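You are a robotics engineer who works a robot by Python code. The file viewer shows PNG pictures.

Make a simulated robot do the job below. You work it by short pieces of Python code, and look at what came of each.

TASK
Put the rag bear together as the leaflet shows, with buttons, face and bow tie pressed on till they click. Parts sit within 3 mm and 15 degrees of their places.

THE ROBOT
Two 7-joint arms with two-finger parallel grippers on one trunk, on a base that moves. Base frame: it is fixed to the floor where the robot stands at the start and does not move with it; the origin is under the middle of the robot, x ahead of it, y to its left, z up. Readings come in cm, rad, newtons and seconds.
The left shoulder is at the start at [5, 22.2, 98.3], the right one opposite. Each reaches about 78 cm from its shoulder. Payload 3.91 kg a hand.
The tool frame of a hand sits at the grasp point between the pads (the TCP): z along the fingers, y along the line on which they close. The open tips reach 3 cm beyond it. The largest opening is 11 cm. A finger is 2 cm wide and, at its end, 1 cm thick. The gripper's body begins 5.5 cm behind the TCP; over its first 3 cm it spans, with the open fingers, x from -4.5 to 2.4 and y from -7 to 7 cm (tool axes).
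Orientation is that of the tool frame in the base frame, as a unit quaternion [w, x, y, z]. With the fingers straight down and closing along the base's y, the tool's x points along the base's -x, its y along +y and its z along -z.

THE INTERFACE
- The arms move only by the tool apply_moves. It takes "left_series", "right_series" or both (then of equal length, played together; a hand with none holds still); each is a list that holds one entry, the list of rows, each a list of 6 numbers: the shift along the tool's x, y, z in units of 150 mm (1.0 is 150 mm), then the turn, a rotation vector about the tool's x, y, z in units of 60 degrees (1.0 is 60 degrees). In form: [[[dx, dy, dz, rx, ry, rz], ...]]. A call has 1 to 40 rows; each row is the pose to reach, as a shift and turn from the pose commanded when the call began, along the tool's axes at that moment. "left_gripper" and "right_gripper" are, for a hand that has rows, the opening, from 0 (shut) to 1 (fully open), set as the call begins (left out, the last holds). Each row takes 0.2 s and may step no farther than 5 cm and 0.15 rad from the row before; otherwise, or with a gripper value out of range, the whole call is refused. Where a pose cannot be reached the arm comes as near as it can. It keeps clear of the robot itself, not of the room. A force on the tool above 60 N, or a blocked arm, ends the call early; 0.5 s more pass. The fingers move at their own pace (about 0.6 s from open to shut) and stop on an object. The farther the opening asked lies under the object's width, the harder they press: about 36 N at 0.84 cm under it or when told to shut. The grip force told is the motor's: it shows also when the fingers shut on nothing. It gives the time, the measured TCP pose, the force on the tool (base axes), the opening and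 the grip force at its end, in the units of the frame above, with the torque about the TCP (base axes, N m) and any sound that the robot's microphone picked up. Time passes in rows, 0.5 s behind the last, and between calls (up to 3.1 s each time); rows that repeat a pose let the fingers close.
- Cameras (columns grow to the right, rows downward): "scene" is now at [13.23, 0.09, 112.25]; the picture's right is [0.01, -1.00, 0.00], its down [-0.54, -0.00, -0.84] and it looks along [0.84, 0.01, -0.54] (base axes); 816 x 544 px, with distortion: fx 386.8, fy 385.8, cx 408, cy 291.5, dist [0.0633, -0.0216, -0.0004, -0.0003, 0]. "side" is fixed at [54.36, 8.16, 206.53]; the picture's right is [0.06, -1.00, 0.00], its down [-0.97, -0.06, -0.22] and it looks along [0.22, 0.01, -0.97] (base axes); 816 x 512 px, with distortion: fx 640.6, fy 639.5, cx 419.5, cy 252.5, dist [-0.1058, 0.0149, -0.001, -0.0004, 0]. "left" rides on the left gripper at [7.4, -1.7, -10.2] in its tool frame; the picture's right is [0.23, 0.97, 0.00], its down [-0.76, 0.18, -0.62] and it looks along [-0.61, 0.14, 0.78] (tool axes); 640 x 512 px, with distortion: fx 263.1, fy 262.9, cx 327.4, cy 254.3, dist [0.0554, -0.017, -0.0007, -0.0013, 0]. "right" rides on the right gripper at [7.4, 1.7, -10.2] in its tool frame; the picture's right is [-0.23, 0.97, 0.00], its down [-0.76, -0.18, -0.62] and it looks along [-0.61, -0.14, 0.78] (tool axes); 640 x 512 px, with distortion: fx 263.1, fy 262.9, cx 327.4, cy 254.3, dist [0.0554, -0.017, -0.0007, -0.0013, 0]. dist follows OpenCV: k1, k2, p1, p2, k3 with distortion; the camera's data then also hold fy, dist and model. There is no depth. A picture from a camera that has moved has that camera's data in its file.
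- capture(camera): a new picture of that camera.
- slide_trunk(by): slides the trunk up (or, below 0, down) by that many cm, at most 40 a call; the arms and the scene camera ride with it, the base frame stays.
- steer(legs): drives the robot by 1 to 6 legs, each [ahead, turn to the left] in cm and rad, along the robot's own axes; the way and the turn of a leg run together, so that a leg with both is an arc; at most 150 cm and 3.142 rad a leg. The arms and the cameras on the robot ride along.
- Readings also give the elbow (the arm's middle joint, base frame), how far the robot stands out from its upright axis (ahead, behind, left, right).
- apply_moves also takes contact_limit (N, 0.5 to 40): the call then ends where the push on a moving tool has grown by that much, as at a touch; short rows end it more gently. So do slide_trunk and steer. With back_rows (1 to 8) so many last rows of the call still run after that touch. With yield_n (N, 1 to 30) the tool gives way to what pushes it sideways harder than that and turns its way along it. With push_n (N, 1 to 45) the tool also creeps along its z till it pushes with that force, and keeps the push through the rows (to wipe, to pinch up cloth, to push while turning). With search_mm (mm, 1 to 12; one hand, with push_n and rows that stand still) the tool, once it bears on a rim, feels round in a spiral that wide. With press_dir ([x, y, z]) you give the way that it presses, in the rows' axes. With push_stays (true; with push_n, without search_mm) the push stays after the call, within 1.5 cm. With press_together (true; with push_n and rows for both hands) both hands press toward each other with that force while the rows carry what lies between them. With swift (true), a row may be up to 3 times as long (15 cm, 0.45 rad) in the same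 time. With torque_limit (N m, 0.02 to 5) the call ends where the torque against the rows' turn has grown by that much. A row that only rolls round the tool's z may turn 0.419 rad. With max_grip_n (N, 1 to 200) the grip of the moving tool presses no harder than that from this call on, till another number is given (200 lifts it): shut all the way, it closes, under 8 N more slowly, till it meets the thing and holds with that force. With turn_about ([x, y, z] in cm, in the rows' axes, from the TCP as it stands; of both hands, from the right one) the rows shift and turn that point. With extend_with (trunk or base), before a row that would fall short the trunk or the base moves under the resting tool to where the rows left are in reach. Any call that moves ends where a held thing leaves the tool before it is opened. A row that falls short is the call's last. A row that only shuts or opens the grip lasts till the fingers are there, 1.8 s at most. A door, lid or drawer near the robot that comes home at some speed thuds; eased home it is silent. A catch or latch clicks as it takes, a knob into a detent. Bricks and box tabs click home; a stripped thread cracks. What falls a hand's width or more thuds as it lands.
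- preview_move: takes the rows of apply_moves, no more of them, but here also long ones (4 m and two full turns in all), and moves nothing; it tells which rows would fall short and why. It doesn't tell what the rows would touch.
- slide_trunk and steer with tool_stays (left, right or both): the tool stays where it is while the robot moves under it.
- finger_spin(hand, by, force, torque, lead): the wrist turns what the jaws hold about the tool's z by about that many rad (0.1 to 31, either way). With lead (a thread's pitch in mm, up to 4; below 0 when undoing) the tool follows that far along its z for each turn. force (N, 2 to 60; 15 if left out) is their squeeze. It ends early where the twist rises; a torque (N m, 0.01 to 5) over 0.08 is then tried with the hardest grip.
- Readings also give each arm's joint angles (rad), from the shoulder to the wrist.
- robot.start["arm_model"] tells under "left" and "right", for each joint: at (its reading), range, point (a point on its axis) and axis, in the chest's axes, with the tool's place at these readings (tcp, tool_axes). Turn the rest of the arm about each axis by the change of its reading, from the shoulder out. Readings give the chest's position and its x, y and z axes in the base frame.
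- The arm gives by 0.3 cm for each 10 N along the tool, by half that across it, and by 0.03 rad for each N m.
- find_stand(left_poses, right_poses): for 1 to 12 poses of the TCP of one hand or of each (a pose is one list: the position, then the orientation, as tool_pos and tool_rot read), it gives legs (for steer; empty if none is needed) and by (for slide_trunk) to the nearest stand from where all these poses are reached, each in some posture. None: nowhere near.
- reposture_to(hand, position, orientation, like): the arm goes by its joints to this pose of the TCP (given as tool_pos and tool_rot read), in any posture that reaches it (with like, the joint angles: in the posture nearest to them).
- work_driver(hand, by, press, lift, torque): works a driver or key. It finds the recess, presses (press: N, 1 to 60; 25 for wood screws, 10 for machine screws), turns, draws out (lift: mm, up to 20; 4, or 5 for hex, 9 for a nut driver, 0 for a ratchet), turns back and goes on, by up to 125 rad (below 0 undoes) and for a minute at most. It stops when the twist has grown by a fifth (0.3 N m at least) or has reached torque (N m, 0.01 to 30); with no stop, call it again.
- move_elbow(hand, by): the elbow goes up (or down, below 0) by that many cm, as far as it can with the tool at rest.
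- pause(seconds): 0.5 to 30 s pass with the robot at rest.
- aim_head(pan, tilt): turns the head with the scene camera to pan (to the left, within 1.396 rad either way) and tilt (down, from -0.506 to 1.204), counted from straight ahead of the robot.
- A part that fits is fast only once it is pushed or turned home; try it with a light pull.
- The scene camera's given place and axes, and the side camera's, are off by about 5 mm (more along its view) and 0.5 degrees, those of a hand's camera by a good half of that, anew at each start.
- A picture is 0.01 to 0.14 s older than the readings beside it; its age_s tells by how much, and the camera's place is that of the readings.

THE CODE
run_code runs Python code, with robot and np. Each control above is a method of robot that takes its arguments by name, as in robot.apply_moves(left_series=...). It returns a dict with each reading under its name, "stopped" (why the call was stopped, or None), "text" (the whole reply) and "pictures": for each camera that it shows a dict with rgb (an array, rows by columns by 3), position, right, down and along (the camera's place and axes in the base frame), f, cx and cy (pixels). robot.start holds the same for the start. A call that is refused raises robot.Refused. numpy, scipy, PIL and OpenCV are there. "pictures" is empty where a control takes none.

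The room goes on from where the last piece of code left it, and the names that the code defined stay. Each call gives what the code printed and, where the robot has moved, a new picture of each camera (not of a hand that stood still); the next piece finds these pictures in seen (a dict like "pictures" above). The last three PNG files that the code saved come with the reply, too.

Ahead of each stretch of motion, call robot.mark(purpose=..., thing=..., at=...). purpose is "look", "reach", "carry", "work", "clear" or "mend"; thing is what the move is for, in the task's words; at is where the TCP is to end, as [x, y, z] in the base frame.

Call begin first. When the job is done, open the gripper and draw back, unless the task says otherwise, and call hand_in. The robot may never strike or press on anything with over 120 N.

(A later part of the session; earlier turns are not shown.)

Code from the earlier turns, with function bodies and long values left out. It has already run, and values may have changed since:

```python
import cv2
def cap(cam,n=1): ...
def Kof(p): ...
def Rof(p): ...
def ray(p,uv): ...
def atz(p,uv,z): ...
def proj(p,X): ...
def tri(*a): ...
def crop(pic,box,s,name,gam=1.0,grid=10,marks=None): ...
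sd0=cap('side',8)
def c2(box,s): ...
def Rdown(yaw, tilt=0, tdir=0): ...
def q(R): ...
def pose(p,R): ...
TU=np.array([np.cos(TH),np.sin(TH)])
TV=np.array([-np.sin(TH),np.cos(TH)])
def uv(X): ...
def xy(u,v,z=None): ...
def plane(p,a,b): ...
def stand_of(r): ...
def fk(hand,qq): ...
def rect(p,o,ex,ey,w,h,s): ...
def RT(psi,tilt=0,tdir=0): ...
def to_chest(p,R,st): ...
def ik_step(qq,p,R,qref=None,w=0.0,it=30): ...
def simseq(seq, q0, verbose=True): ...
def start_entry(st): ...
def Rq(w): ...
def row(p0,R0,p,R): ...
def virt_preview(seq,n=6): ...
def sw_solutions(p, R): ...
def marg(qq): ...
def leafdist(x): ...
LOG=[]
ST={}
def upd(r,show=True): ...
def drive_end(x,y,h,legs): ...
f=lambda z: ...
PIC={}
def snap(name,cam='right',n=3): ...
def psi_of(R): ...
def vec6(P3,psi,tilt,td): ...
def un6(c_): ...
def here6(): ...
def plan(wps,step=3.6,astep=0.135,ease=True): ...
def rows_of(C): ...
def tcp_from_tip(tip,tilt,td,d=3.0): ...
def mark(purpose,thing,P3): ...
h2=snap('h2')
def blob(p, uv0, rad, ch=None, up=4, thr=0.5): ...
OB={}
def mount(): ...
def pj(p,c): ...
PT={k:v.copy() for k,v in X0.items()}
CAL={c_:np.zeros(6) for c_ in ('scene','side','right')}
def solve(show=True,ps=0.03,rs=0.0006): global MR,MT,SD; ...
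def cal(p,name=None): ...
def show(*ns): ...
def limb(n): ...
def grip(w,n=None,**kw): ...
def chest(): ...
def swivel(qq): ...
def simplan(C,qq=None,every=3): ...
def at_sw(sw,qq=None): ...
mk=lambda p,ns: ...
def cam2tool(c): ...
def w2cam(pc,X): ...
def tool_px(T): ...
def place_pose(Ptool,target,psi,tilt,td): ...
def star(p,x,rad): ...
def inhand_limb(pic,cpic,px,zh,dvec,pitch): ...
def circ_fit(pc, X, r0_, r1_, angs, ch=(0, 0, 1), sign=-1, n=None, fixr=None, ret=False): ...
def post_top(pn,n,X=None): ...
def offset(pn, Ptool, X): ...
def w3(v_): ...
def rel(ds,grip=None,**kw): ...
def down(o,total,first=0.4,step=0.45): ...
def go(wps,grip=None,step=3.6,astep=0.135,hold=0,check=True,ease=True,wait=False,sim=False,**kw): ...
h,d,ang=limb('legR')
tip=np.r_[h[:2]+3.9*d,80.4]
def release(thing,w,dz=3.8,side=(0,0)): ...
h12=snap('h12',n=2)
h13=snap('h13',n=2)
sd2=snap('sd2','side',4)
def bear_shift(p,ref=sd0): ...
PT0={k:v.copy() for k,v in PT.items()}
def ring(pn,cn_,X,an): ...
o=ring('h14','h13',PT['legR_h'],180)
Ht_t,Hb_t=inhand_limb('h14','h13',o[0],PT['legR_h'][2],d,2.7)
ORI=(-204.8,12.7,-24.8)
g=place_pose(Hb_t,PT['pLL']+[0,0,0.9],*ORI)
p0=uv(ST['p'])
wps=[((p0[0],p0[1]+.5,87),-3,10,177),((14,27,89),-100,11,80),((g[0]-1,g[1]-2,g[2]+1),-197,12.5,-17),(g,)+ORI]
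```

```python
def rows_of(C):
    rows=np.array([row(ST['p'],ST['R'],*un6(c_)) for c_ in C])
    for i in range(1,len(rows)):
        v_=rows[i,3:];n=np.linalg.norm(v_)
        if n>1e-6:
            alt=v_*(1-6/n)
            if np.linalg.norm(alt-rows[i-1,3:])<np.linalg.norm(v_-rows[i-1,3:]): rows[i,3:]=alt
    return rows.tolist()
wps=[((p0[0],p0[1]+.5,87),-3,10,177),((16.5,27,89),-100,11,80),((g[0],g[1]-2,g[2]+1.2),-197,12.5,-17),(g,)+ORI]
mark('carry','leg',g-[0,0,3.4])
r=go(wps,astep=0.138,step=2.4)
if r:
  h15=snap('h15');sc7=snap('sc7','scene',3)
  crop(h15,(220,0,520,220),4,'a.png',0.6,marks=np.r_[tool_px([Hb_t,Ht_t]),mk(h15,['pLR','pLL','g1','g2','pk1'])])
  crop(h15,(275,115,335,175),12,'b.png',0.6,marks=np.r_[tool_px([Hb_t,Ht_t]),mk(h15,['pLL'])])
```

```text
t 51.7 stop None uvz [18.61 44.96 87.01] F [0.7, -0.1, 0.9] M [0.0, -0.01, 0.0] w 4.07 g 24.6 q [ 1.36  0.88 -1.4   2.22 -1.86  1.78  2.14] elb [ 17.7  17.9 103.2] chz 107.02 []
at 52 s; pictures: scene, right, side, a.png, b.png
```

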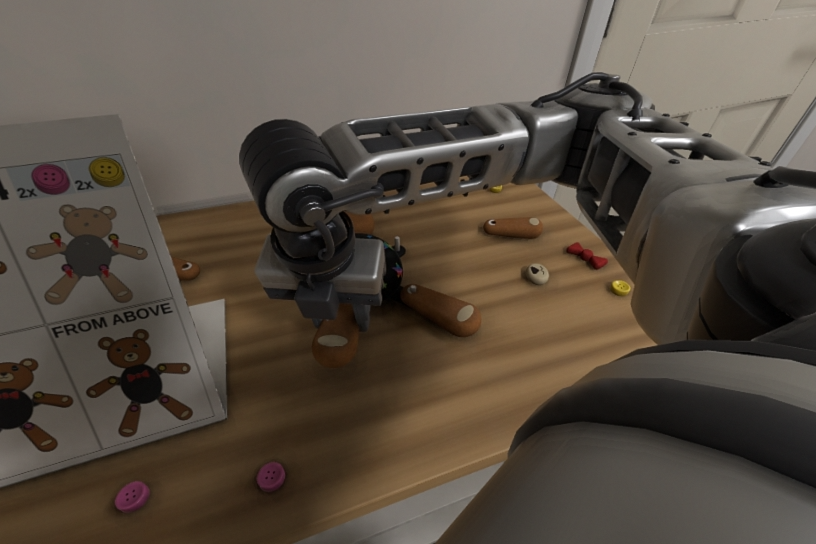

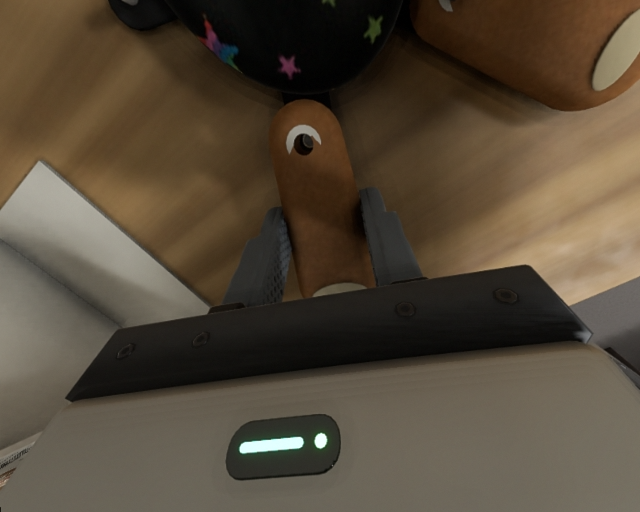

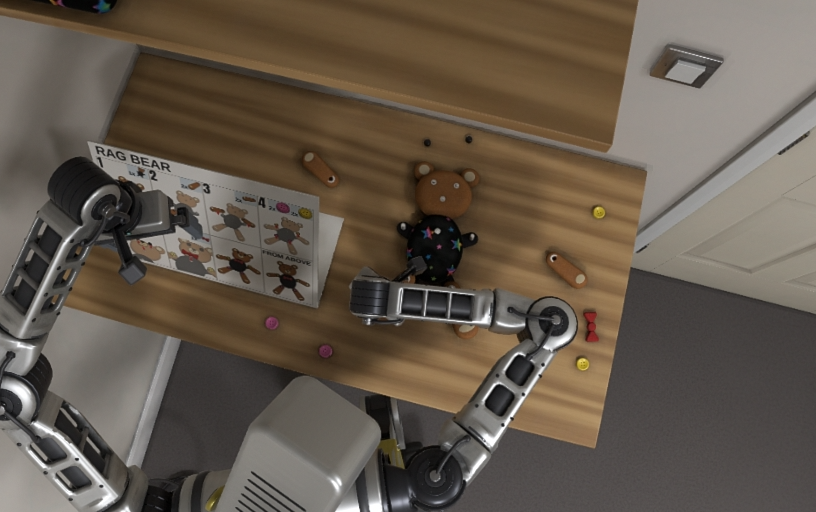

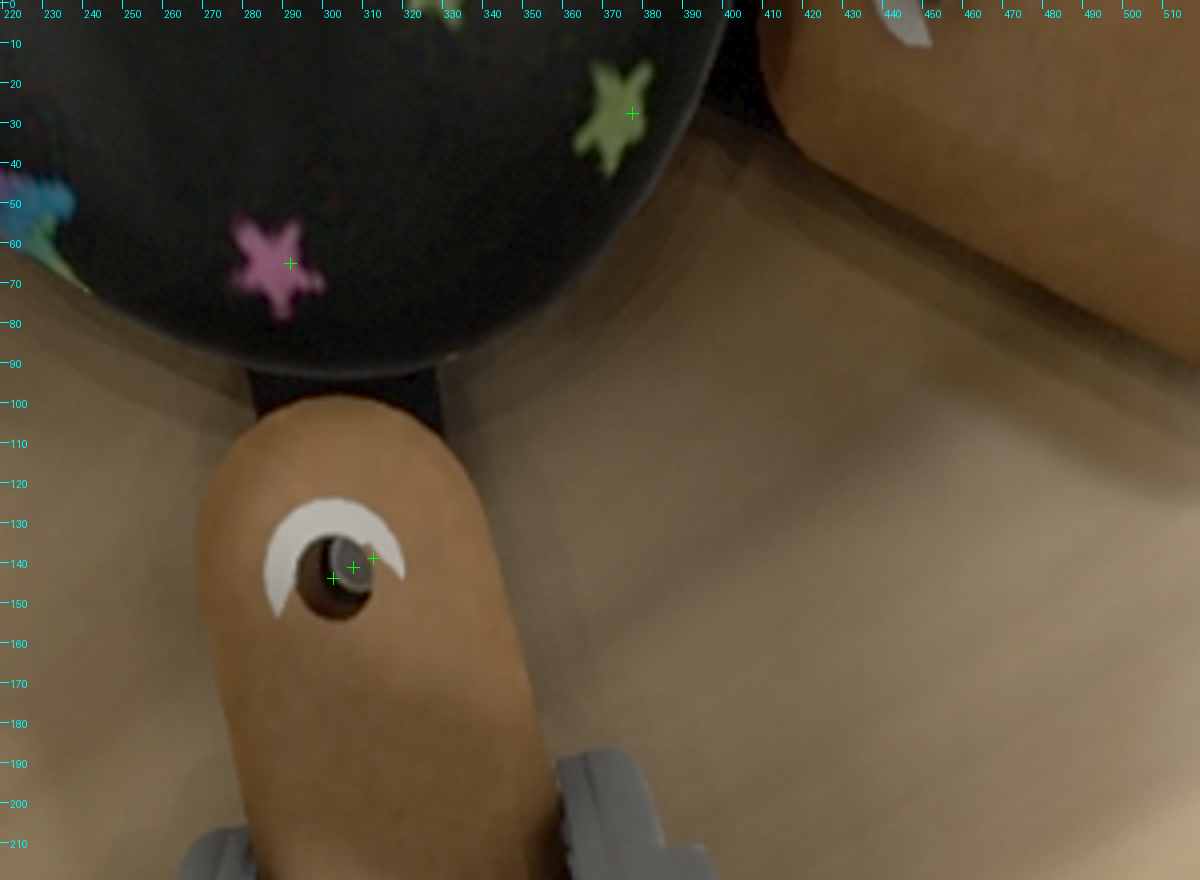

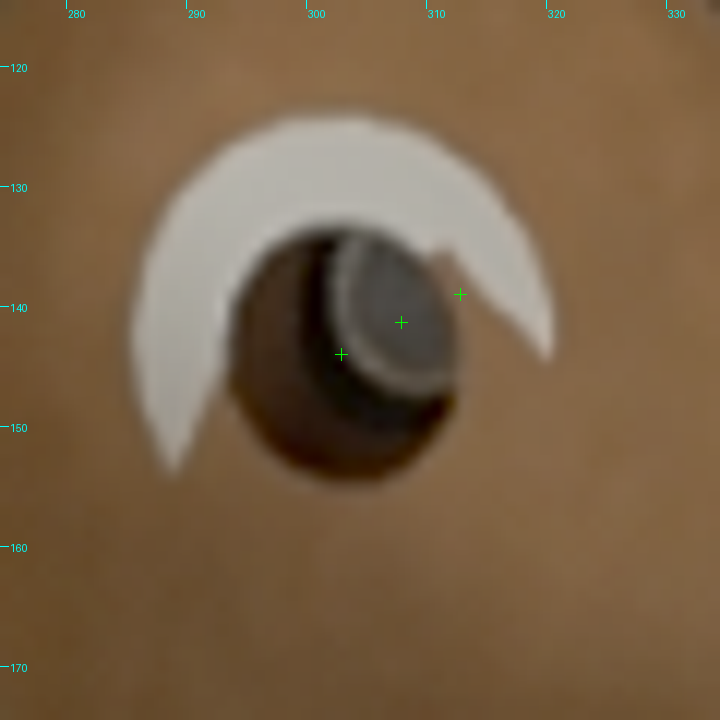

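```python
OB[('h15','g1')]=(star(h15,(373,28),17),.5);OB[('h15','pk1')]=(star(h15,(288,66),17),.5);OB[('h15','pLL')]=((309.0,139.5),.5)
solve(ps=0.1,rs=0.002)
Ht_t,Hb_t=inhand_limb('h14','h13',o[0],PT['legR_h'][2],d,2.7)
off=offset('h15',Hb_t,PT['pLL']);print(off)
if np.linalg.norm(off[:2])<0.25:
  mark('carry','leg',uv(ST['p'])+[0,0,off[2]-2.45])
  r=rel(down(off,-off[2]+2.45),contact_limit=4)
  h16=snap('h16')
  crop(h16,(200,60,420,300),4,'a.png',0.6,marks=tool_px([Hb_t,Ht_t]))
```

```text
{'scene': array([-0.17,  0.48, -0.76,  0.3 ,  0.11,  0.26]), 'side': array([ 0.14, -0.09,  0.43,  0.15,  0.13, -0.05]), 'right': array([ 0.13,  0.09, -0.11,  0.11,  0.02, -0.23])} fing [0.98 3.02 0.06] 1.3
big: [('h13', 'tFR', [-1.1, 1.0]), ('sc0', 'earR', [-1.1, 0.2])]
[ 0.055  0.003 -0.972]
t 53.6 stop None uvz [18.67 44.75 83.71] F [-0.5, 0.2, -0.8] M [0.0, -0.04, 0.03] w 4.07 g 24.8 q [ 1.29  0.88 -1.44  2.2  -1.95  1.72  2.13] elb [ 17.2  17.7 101.6] chz 107.02 []
at 54 s; pictures: scene, right, side, a.png
```

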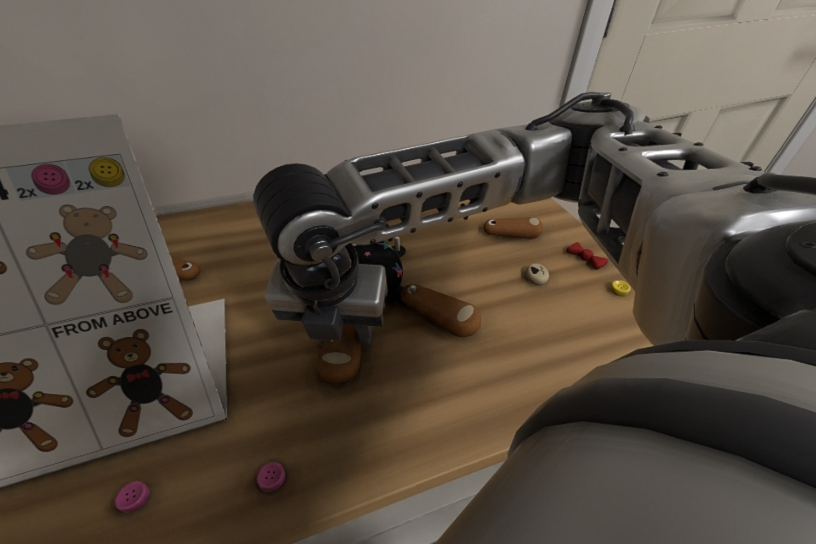

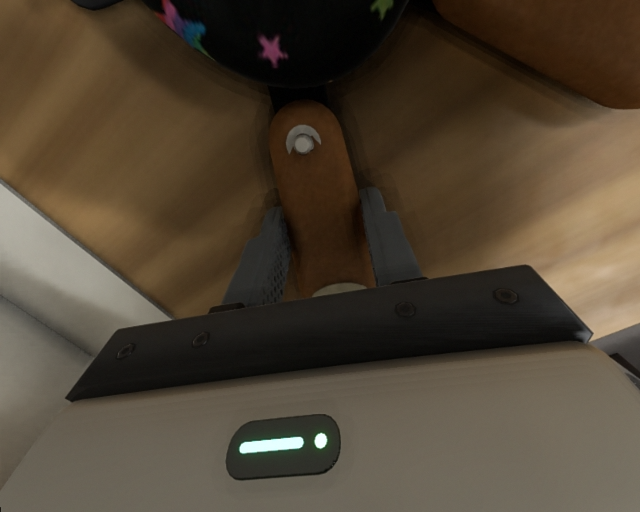

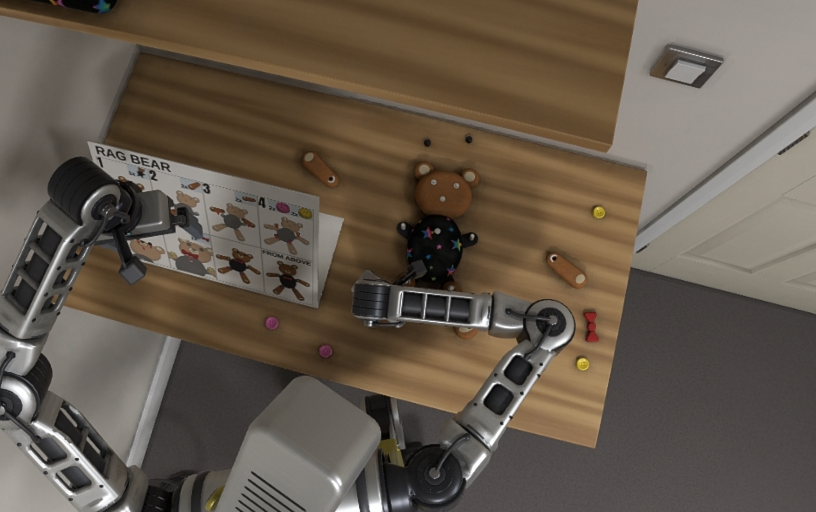

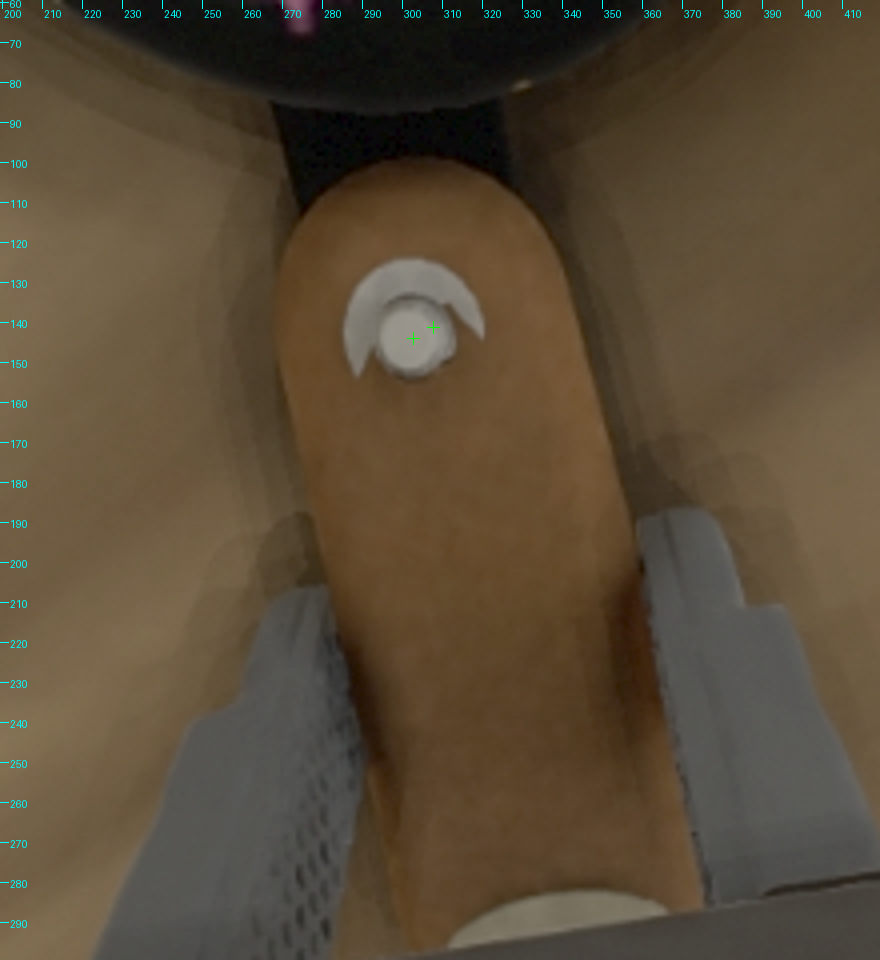

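```python
print('prop foot',uv(atz(cal(h2,'h2'),(78,215),80.05)))
def hand_pts(p,R,w=6.0):
    P_=[[x,y,z] for x in (-2.6,2.4) for y in (-5.8,5.8) for z in (-5.5,-9.5)]+[[x,y,z] for x in (-4.6,) for y in (-2.5,2.5) for z in (-5.5,-11)]+[[7.4+x,1.7+y,-10.2+z] for x in (-1.5,3) for y in (-2,2) for z in (-3.5,1.5)]+[[x,s*(w/2+1),3] for x in (-1,1) for s in (-1,1)]
    return np.array([uv(p+R.apply(x)) for x in P_])
def clearance(wps,**kw):
    C=plan(wps,**kw);c,Rc=chest();qq=np.array(ST['r']['right_joint angles'])
    for i,c_ in enumerate(C):
        p,R=un6(c_);qq,e1,e2=ik_step(qq,Rc.inv().apply(p-c),Rc.inv()*R);pts=fk('right',qq)[2];E,W=[uv(Rc.apply(pts[j])+c) for j in (3,5)];Hp=hand_pts(p,R)
        print(i,c_.round(0),'wrist',round(leafdist(W),1),'fore',round(min(leafdist(E+(W-E)*f) for f in np.linspace(0,1,15)),1),'hand',round(min(leafdist(x) for x in Hp),1),'maxu',Hp[:,0].max().round(1),'tipz',Hp[-4:,2].min().round(1),'bodyz',Hp[:-4,2].min().round(1),'elb',E.round(0),'j',qq[[1,3,5,6]].round(2),round(e1,1))
h,d,ang=limb('armL');print(h,ang)
LEAN=25
tip=np.r_[h[:2]+2.0*d,80.75];g=tcp_from_tip(tip,LEAN,ang);p0=uv(ST['p'])
print(g)
wps=[((p0[0],p0[1],87.6),-204.8,12,-24),((31,48.5,89.5),-150,15,40),((g[0]-2.2*d[0],g[1]-2.2*d[1]-1.5,86.8),ang-180-2,LEAN,ang),(g,ang-180,LEAN,ang)]
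clearance(wps)
crop(h2,(0,150,160,320),5,'a.png',0.7)
```

```text
prop foot [31.397 67.189 80.05 ]
[39.695 63.5   81.839] 59.8246281399119
[40.063 64.133 83.469]
0 [  19.   45.   86. -205.   11.   -5.] wrist 16.5 fore 16.5 hand 7.4 maxu 26.3 tipz 82.6 bodyz 90.2 elb [ 17.  18. 103.] j [0.89 2.21 1.76 2.13] 0.0
1 [  19.   45.   88. -202.   11.   -4.] wrist 17.1 fore 17.1 hand 7.7 maxu 27.3 tipz 85.1 bodyz 92.7 elb [ 17.  18. 104.] j [0.9  2.2  1.77 2.05] 0.0
2 [  21.   45.   89. -194.   11.   -2.] wrist 16.6 fore 16.6 hand 7.5 maxu 29.2 tipz 85.6 bodyz 93.2 elb [ 17.  17. 104.] j [0.91 2.15 1.74 1.87] 0.0
3 [  22.   46.   89. -187.   11.   -0.] wrist 16.0 fore 16.0 hand 7.3 maxu 30.9 tipz 85.8 bodyz 93.5 elb [ 17.  17. 104.] j [0.91 2.1  1.7  1.69] 0.0
4 [  24.   46.   89. -180.   11.    1.] wrist 15.5 fore 15.5 hand 7.2 maxu 32.6 tipz 86.0 bodyz 93.6 elb [ 17.  17. 104.] j [0.92 2.05 1.66 1.51] 0.0
5 [  26.   46.   89. -173.   11.    3.] wrist 15.0 fore 15.0 hand 6.9 maxu 34.5 tipz 86.1 bodyz 93.7 elb [ 17.  17. 104.] j [0.91 1.99 1.62 1.34] 0.0
6 [  27.   47.   89. -166.   11.    5.] wrist 14.5 fore 14.5 hand 6.6 maxu 36.4 tipz 86.1 bodyz 93.7 elb [ 17.  17. 104.] j [0.91 1.93 1.58 1.16] 0.0
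7 [  29.   48.   89. -158.   11.    7.] wrist 14.1 fore 14.1 hand 6.5 maxu 38.0 tipz 86.2 bodyz 93.7 elb [ 18.  18. 104.] j [0.89 1.87 1.54 0.99] 0.0
8 [  31.   48.   89. -151.   11.    9.] wrist 13.7 fore 13.7 hand 6.5 maxu 39.6 tipz 86.2 bodyz 93.6 elb [ 18.  18. 104.] j [0.87 1.79 1.49 0.81] 0.0
9 [  32.   50.   89. -144.   12.   12.] wrist 13.1 fore 13.1 hand 6.3 maxu 41.0 tipz 86.0 bodyz 93.3 elb [ 18.  19. 104.] j [0.84 1.71 1.44 0.65] 0.0
10 [  34.   52.   89. -138.   12.   15.] wrist 11.9 fore 11.9 hand 5.9 maxu 42.3 tipz 85.7 bodyz 92.6 elb [ 19.  21. 104.] j [0.78 1.61 1.38 0.49] 0.0
11 [  36.   55.   89. -131.   12.   18.] wrist 10.4 fore 10.4 hand 6.2 maxu 43.5 tipz 85.2 bodyz 91.8 elb [ 19.  23. 103.] j [0.69 1.48 1.31 0.33] 0.0
12 [  38.   58.   88. -126.   12.   20.] wrist 9.2 fore 9.2 hand 6.7 maxu 44.4 tipz 84.5 bodyz 90.9 elb [ 20.  26. 103.] j [0.6  1.35 1.25 0.2 ] 0.0
13 [  39.   61.   87. -122.   13.   22.] wrist 8.4 fore 8.4 hand 7.9 maxu 45.3 tipz 83.6 bodyz 89.8 elb [ 20.  29. 102.] j [0.49 1.19 1.2  0.08] 0.0
14 [  40.   63.   85. -120.   13.   22.] wrist 8.8 fore 8.6 hand 9.7 maxu 46.0 tipz 81.4 bodyz 87.6 elb [ 20.  32. 102.] j [0.38 1.04 1.15 0.  ] 0.0
15 [  40.   64.   83. -120.   13.   22.] wrist 9.3 fore 8.7 hand 10.5 maxu 46.2 tipz 80.3 bodyz 86.5 elb [ 19.  34. 101.] j [ 0.34  0.98  1.13 -0.02] 0.0
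at 54 s; pictures: a.png
```

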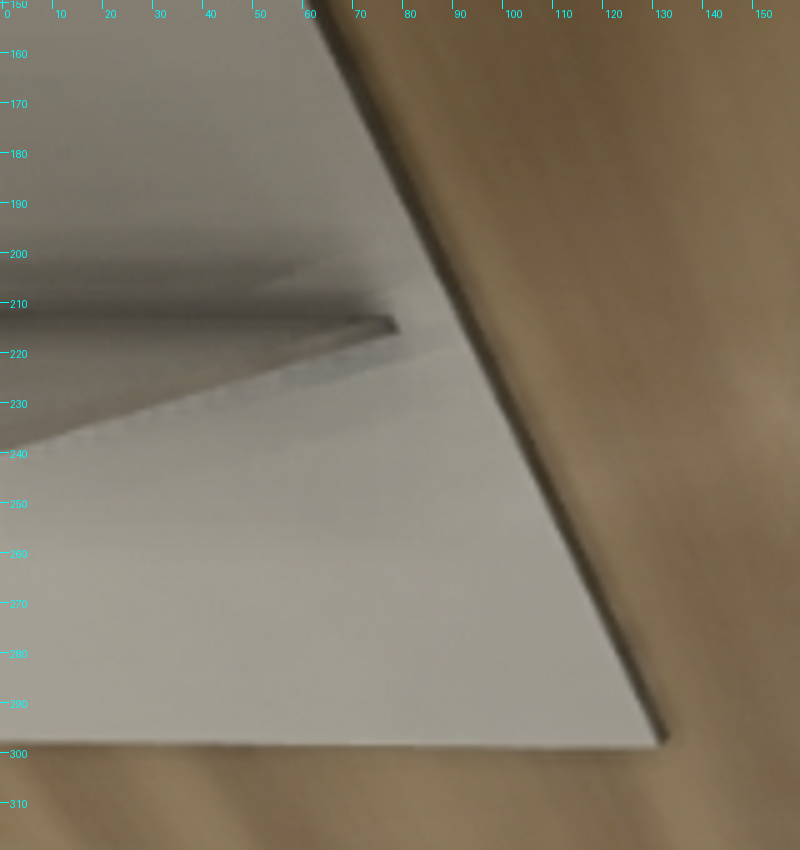

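```python
LEAN=23
tip=np.r_[h[:2]+2.8*d,80.55];g=tcp_from_tip(tip,LEAN,ang)
release('leg',5.6)
h17=snap('h17',n=2)
wps=[((32,46.5,88.8),-152,14,35),((g[0]-0.8,g[1]-4.5,86.0),ang-180-3,LEAN,ang),(g+[0,0,0.25],ang-180,LEAN,ang)]
clearance(wps,step=3.2)
```

```text
t 55.1 stop None uvz [18.68 44.91 87.21] F [-0.1, -0.1, 0.3] M [0.0, 0.0, -0.01] w 5.61 g 0.1 q [ 1.36  0.88 -1.38  2.22 -1.85  1.79  2.13] elb [ 17.4  18.1 103. ] chz 107.02 []
0 [  20.   45.   88. -200.   12.   -4.] wrist 16.6 fore 16.6 hand 7.4 maxu 27.6 tipz 84.4 bodyz 91.9 elb [ 17.  18. 103.] j [0.89 2.19 1.77 2.02] 0.0
1 [  22.   45.   88. -193.   12.   -3.] wrist 16.1 fore 16.1 hand 7.4 maxu 29.7 tipz 84.8 bodyz 92.4 elb [ 17.  17. 104.] j [0.91 2.14 1.73 1.83] 0.0
2 [  23.   45.   88. -186.   12.   -1.] wrist 15.6 fore 15.6 hand 7.6 maxu 31.7 tipz 85.2 bodyz 92.8 elb [ 17.  17. 104.] j [0.92 2.08 1.7  1.64] 0.0
3 [  25.   45.   89. -179.   12.    0.] wrist 15.3 fore 15.3 hand 7.8 maxu 33.6 tipz 85.4 bodyz 93.0 elb [ 17.  17. 104.] j [0.93 2.02 1.66 1.46] 0.0
4 [  27.   45.   89. -172.   11.    2.] wrist 15.0 fore 15.0 hand 7.9 maxu 35.7 tipz 85.5 bodyz 93.1 elb [ 17.  17. 104.] j [0.93 1.96 1.61 1.28] 0.0
5 [  29.   46.   89. -165.   11.    4.] wrist 14.9 fore 14.9 hand 8.0 maxu 37.7 tipz 85.6 bodyz 93.1 elb [ 17.  17. 104.] j [0.93 1.9  1.57 1.1 ] 0.0
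6 [  30.   46.   89. -158.   11.    6.] wrist 14.9 fore 14.9 hand 8.3 maxu 39.5 tipz 85.6 bodyz 93.1 elb [ 17.  17. 104.] j [0.92 1.83 1.52 0.92] 0.0
7 [  32.   47.   89. -151.   11.    8.] wrist 15.0 fore 15.0 hand 8.7 maxu 41.1 tipz 85.5 bodyz 92.9 elb [ 17.  17. 104.] j [0.9  1.75 1.48 0.74] 0.0
8 [  34.   48.   89. -144.   11.   11.] wrist 14.5 fore 14.5 hand 8.6 maxu 42.6 tipz 85.3 bodyz 92.6 elb [ 18.  19. 104.] j [0.86 1.66 1.43 0.58] 0.0
9 [  36.   50.   88. -138.   12.   14.] wrist 13.3 fore 13.3 hand 8.1 maxu 43.9 tipz 84.9 bodyz 91.9 elb [ 19.  20. 104.] j [0.79 1.56 1.37 0.43] 0.0
10 [  37.   53.   88. -133.   12.   16.] wrist 12.0 fore 12.0 hand 8.1 maxu 44.8 tipz 84.4 bodyz 91.3 elb [ 19.  23. 103.] j [0.71 1.45 1.32 0.31] 0.0
11 [  38.   56.   87. -129.   12.   18.] wrist 10.8 fore 10.8 hand 8.1 maxu 45.5 tipz 83.9 bodyz 90.5 elb [ 20.  25. 103.] j [0.63 1.33 1.28 0.21] 0.0
12 [  39.   59.   87. -125.   12.   20.] wrist 9.7 fore 9.7 hand 8.4 maxu 46.1 tipz 83.3 bodyz 89.8 elb [ 20.  28. 103.] j [0.53 1.21 1.24 0.11] 0.0
13 [  40.   61.   86. -122.   12.   20.] wrist 9.1 fore 9.1 hand 9.2 maxu 46.5 tipz 82.4 bodyz 88.9 elb [ 20.  31. 102.] j [0.43 1.07 1.21 0.03] 0.0
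14 [  40.   64.   84. -121.   12.   20.] wrist 9.3 fore 8.5 hand 10.4 maxu 46.8 tipz 81.0 bodyz 87.5 elb [ 19.  34. 102.] j [ 0.32  0.93  1.18 -0.04] 0.0
15 [  41.   65.   84. -120.   12.   20.] wrist 9.7 fore 8.2 hand 10.8 maxu 46.8 tipz 80.4 bodyz 86.8 elb [ 19.  36. 102.] j [ 0.27  0.86  1.16 -0.07] 0.0
at 55 s; pictures: scene, right, side
```

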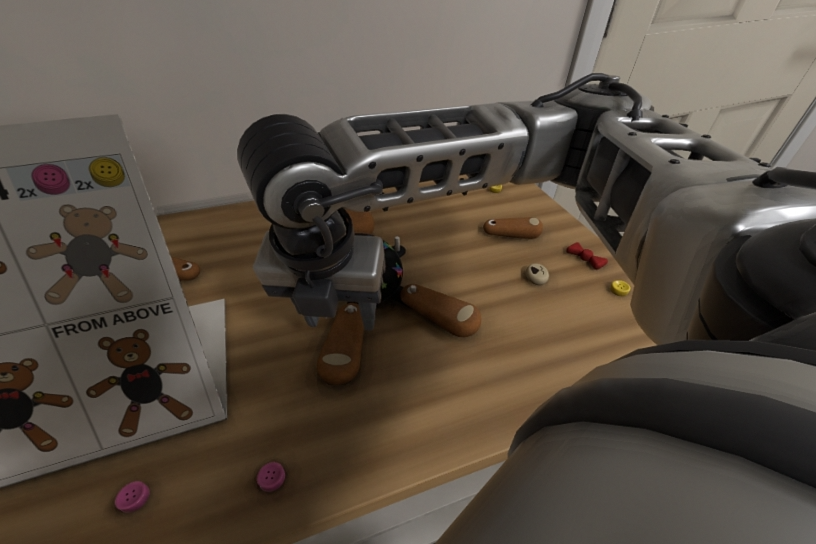

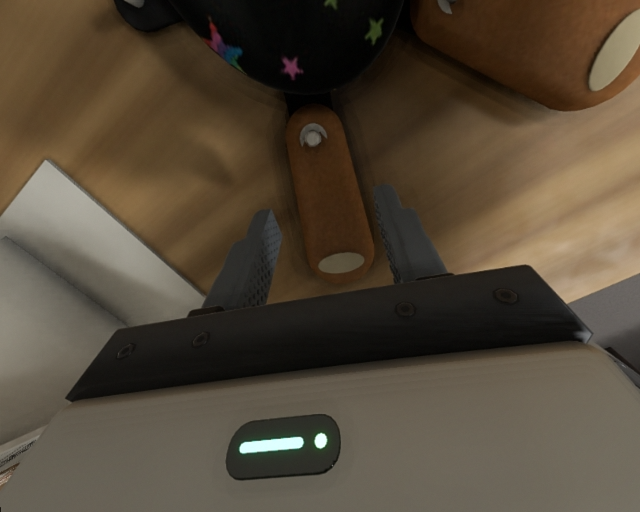

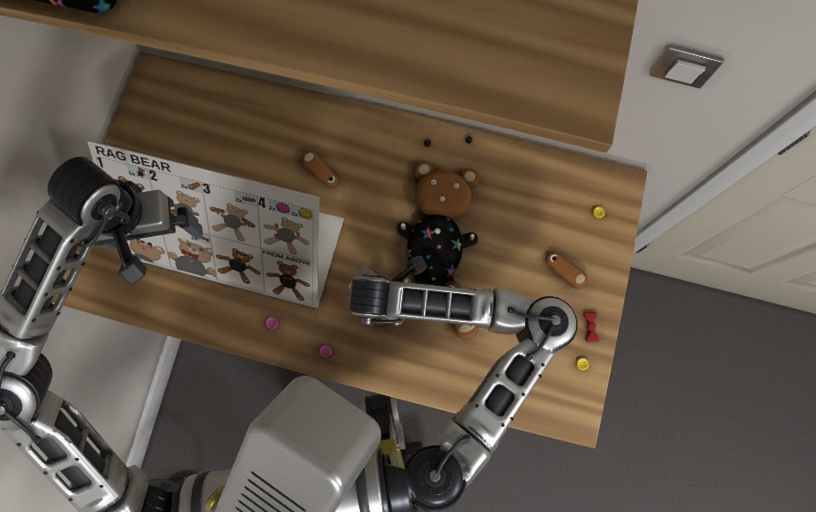

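```python
wps=[((32,46.5,89.0),-152,14,35),((g[0]-1.6,g[1]-4.0,86.0),ang-180-2,LEAN,ang),(g+[0,0,0.25],ang-180,LEAN,ang)]
mark('reach','arm',g)
r=go(wps,step=3.0)
h18=snap('h18')
crop(h18,(230,100,420,320),4,'b.png',0.7,marks=mk(h18,['armL_h','armL_p']))
```

```text
t 58.6 stop None uvz [40.58 64.98 83.62] F [-0.1, -0.4, -0.2] M [-0.03, 0.0, -0.02] w 5.61 g 0.1 q [ 1.37  0.27 -1.35  0.86 -1.79  1.17 -0.07] elb [ 18.9  35.9 102. ] chz 107.2 []
at 59 s; pictures: scene, right, side, b.png
```

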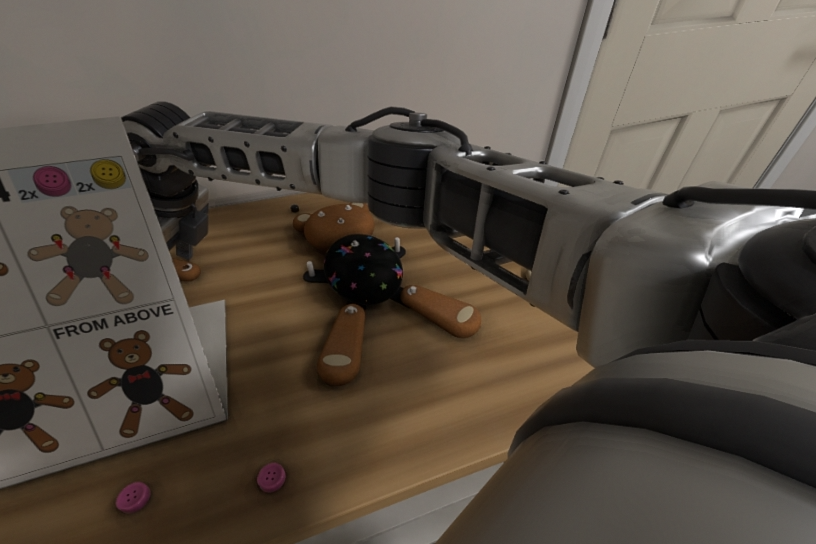

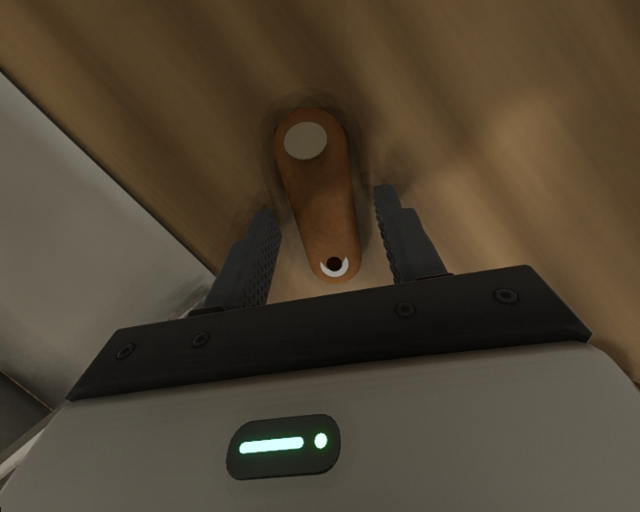

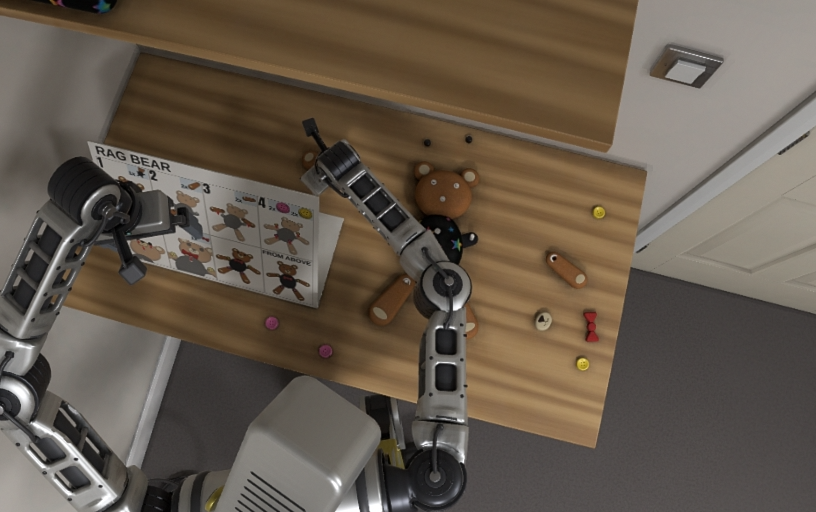

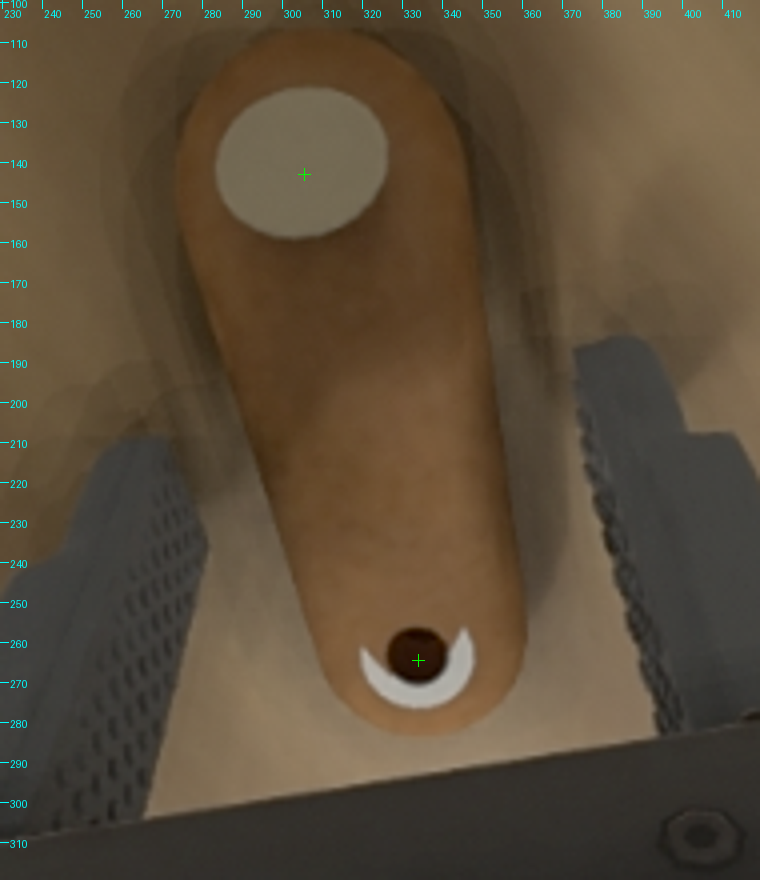

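```python
o=ring('h18','h18',PT['armL_h'],-120);print(o);OB[('h18','armL_h')]=(o[0],.3);b_=blob(h18,(305,140),27);print(b_);OB[('h18','armL_p')]=(b_[0],.5)
solve(ps=0.1,rs=0.002)
def tcp_est(pn):
    pc=cal(PIC[pn],pn);d_=CAL['right'];c=(MR.inv().apply(-MT)-d_[:3])@cv2.Rodrigues(d_[3:])[0];return pc['position']+Rof(pc)@c
print(uv(tcp_est('h18')),uv(ST['p']),g);show('armL_h','armL_p','tFR')
dz=g[2]-0.5*(tcp_est('h18')[2]+ST['p'][2]);print(dz)
r=rel([(0,0,dz)]*4,grip=2.5,max_grip_n=28)
h19=snap('h19')
def ring_depth(pn,X,an,R0=0.792):
    # the ring's centre in the tool frame, its depth from the ring's size
    pc=cal(PIC[pn]);o=circ_fit(pc,X,0.55,1.0,np.arange(an-85,an+86,5));Xc=pc['position']+(o[0]-pc['position'])*R0/o[1];return pc,o,Xc
pc,o2,Xc=ring_depth('h19',PT['armL_h'],-120);print(uv(o2[0]),o2[1:],uv(Xc),proj(pc,o2[0]))
crop(h19,(230,100,420,320),4,'b.png',0.7,marks=mk(h19,['armL_h','armL_p']))
```

```text
((np.float64(333.77126177431614), np.float64(263.3056967188623)), np.float64(0.794), 0.002)
((np.float64(304.83447272382676), np.float64(140.47300658523307)), array([1.63, 2.14]), 49)
{'scene': array([-0.18,  0.47, -0.79,  0.3 ,  0.11,  0.26]), 'side': array([ 0.16, -0.08,  0.36,  0.16,  0.12, -0.04]), 'right': array([ 0.15,  0.1 , -0.13,  0.11,  0.02, -0.23])} fing [0.98 3.01 0.06] 1.3
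big: [('h13', 'tFR', [-1.1, 1.0]), ('sc0', 'earR', [-1.1, 0.2])]
[40.456 64.912 83.645] [40.582 64.98  83.62 ] [40.514 64.907 83.312]
armL_h [39.71 63.51 81.86] [0.07 0.06 0.14]
armL_p [42.94 69.05 82.57] [0.07 0.07 0.14]
tFR [ 0.61 -0.23 79.77] [0.11 0.11 0.16]
-0.32098410209991357
t 59.9 stop None uvz [40.53 64.93 83.37] F [-0.6, 0.3, 0.0] M [-0.03, 0.03, 0.0] w 3.19 g 25.0 q [ 1.37  0.27 -1.35  0.85 -1.79  1.16 -0.08] elb [ 18.9  35.8 101.8] chz 107.2 []
[39.704 63.352 81.861] (np.float64(0.802), 0.003, 35) [39.752 63.387 82.034] [[332.805 265.647]]
at 60 s; pictures: scene, right, side, b.png
```

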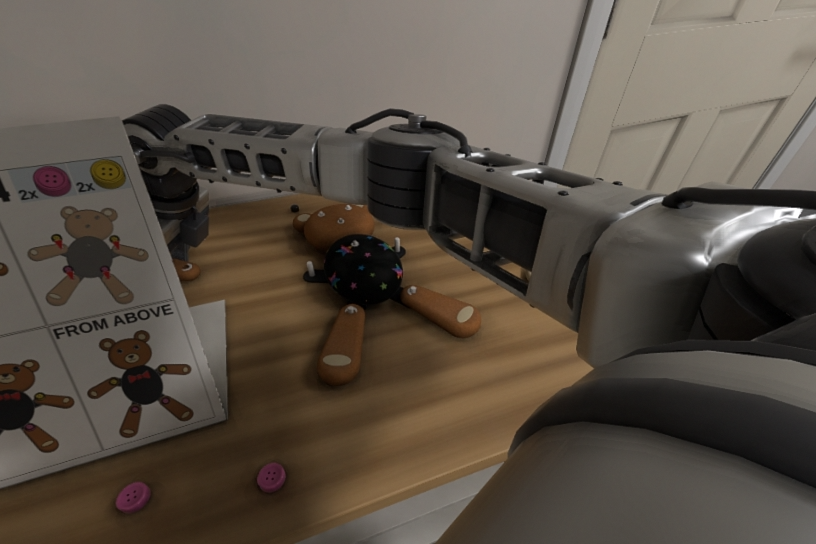

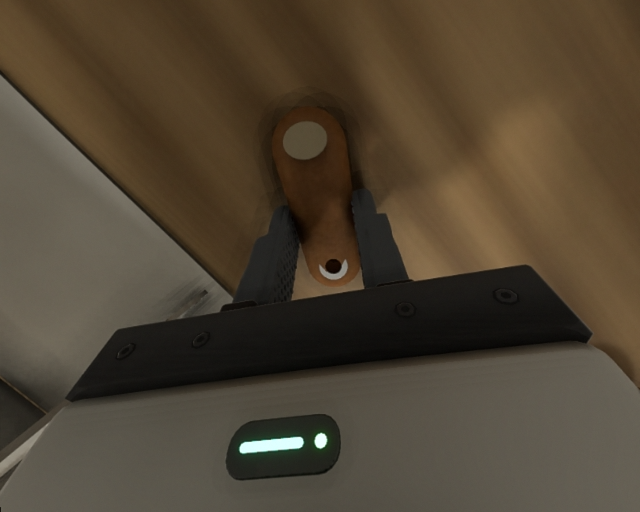

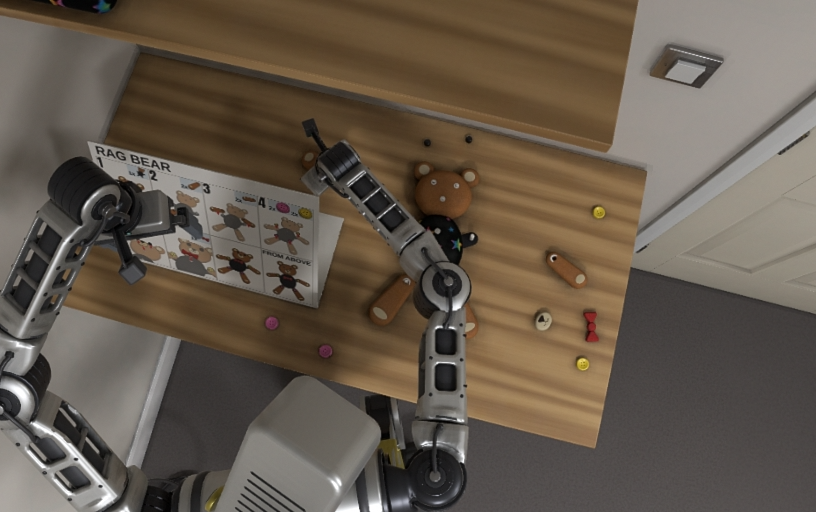

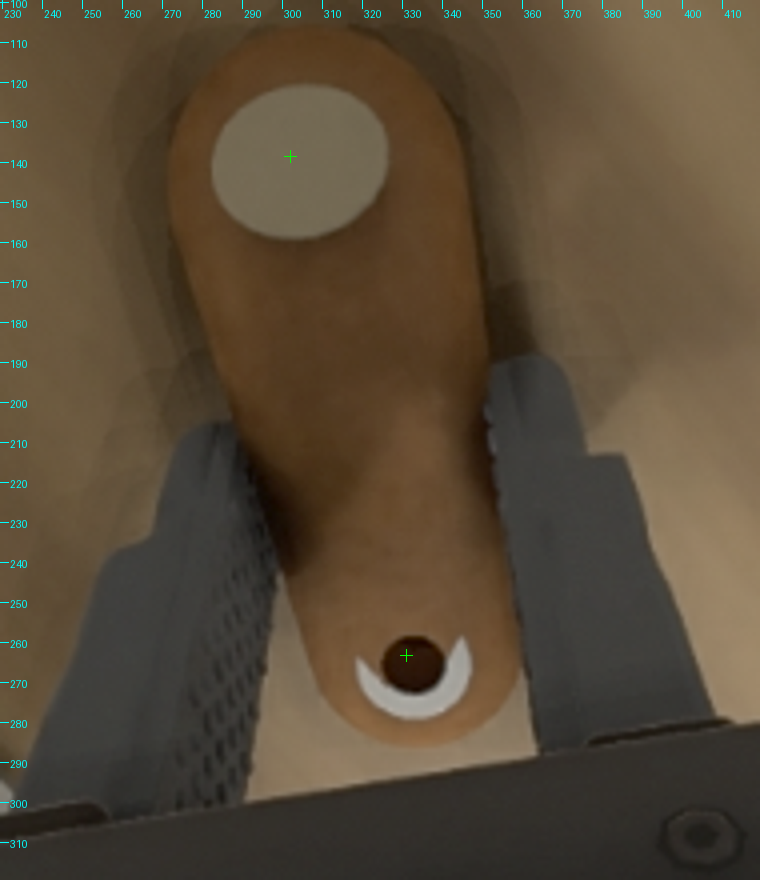

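```python
def inhand_from(pc,Hw,dvec,pitch):
    dw=np.r_[dvec[0]*TU+dvec[1]*TV,0];Hb=Hw-1.9*(np.array([0,0,np.cos(np.radians(pitch))])-dw*np.sin(np.radians(pitch)))
    return cam2tool(w2cam(pc,Hw)),cam2tool(w2cam(pc,Hb))
Ht_t,Hb_t=inhand_from(pc,(o2[0]+Xc)/2,d,2.8);print(Ht_t,Hb_t)
ORI=(-64.8,20.2,115.2)
g=place_pose(Hb_t,PT['pAL']+[0,0,0.9],*ORI);print(g,RT(*ORI).apply(Ht_t-Hb_t));p0=uv(ST['p'])
wps=[((p0[0]-0.3,p0[1]-2.5,85.3),-120,23,60),((37.5,54,87.6),-98,21,82),((g[0]+0.5,g[1]+0.8,g[2]+0.5),-69,20.2,111),(g,)+ORI]
clearance(wps,step=2.6)
```

```text
[-2.083  0.032  0.758] [-2.734  0.036  2.543]
[32.934 48.027 87.01 ] [-0.002 -0.006  1.9  ]
0 [  40.   64.   84. -120.   11.   20.] wrist 9.3 fore 8.5 hand 10.3 maxu 46.7 tipz 81.2 bodyz 87.6 elb [ 19.  34. 102.] j [ 0.32  0.93  1.18 -0.05] 0.0
1 [  40.   62.   86. -120.   11.   20.] wrist 9.1 fore 9.0 hand 9.4 maxu 46.4 tipz 82.5 bodyz 88.9 elb [ 20.  32. 102.] j [ 0.41  1.05  1.21 -0.03] 0.0
2 [  40.   59.   86. -116.   10.   20.] wrist 10.0 fore 10.0 hand 9.0 maxu 45.6 tipz 83.3 bodyz 89.8 elb [ 20.  29. 103.] j [ 0.49  1.14  1.25 -0.1 ] 0.0
3 [  39.   57.   87. -109.    7.   20.] wrist 11.5 fore 11.5 hand 8.5 maxu 44.4 tipz 83.9 bodyz 90.5 elb [ 20.  27. 103.] j [ 0.57  1.2   1.28 -0.22] 0.0
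4 [  38.   55.   88. -102.    5.   21.] wrist 13.1 fore 13.1 hand 8.3 maxu 43.8 tipz 84.3 bodyz 91.0 elb [ 20.  25. 103.] j [ 0.63  1.25  1.32 -0.36] 0.0
5 [ 37.  53.  88. -95.   2.  21.] wrist 14.6 fore 14.6 hand 9.0 maxu 43.0 tipz 84.4 bodyz 91.1 elb [ 19.  24. 103.] j [ 0.68  1.3   1.35 -0.49] 0.0
6 [ 36.  52.  88. -89.  -1.  20.] wrist 15.6 fore 15.6 hand 7.7 maxu 42.1 tipz 84.4 bodyz 91.1 elb [ 19.  22. 103.] j [ 0.72  1.33  1.38 -0.61] 0.0
7 [ 35.  51.  88. -82.  -3.  20.] wrist 16.3 fore 16.3 hand 6.7 maxu 41.7 tipz 84.4 bodyz 91.1 elb [ 19.  22. 103.] j [ 0.75  1.36  1.41 -0.74] 0.0
8 [ 34.  50.  88. -75.  -5.  19.] wrist 17.0 fore 17.0 hand 6.2 maxu 41.3 tipz 84.4 bodyz 91.1 elb [ 18.  21. 103.] j [ 0.78  1.39  1.45 -0.86] 0.0
9 [ 33.  49.  87. -68.  -8.  19.] wrist 17.9 fore 17.9 hand 6.5 maxu 40.8 tipz 84.3 bodyz 91.0 elb [ 18.  20. 103.] j [ 0.81  1.41  1.48 -0.98] 0.0
10 [ 33.  48.  87. -65.  -9.  18.] wrist 18.2 fore 18.2 hand 6.8 maxu 40.6 tipz 83.8 bodyz 90.6 elb [ 18.  19. 103.] j [ 0.83  1.42  1.48 -1.03] 0.0
at 60 s; pictures: none, as the robot has not moved
```

```python
mark('carry','arm',g-[0,0,3.4])
r=go(wps,step=2.4)
if r:
  h20=snap('h20');sc8=snap('sc8','scene',3)
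  crop(h20,(150,150,520,320),3.5,'a.png',0.6,marks=np.r_[tool_px([Hb_t,Ht_t]),mk(h20,['pAL','pLL','pk1','earL','sEL','sNose','sBow'])])
  crop(h20,(305,240,360,290),14,'b.png',0.6,marks=np.r_[tool_px([Hb_t,Ht_t]),mk(h20,['pAL'])])
  crop(sc8,(260,220,350,300),10,'c.png',0.6,marks=proj(cal(sc8),[ST['p']+ST['R'].apply(x) for x in (Hb_t,Ht_t)]+[PT['pAL']]))
```

```text
t 62.6 stop None uvz [32.92 47.96 87.  ] F [-0.1, -0.3, 0.6] M [0.0, -0.02, 0.0] w 3.19 g 25.1 q [ 1.32  0.83 -1.25  1.42 -1.45  1.48 -1.03] elb [ 17.9  19.3 102.4] chz 107.2 []
at 63 s; pictures: scene, right, side, a.png, b.png, c.png
```

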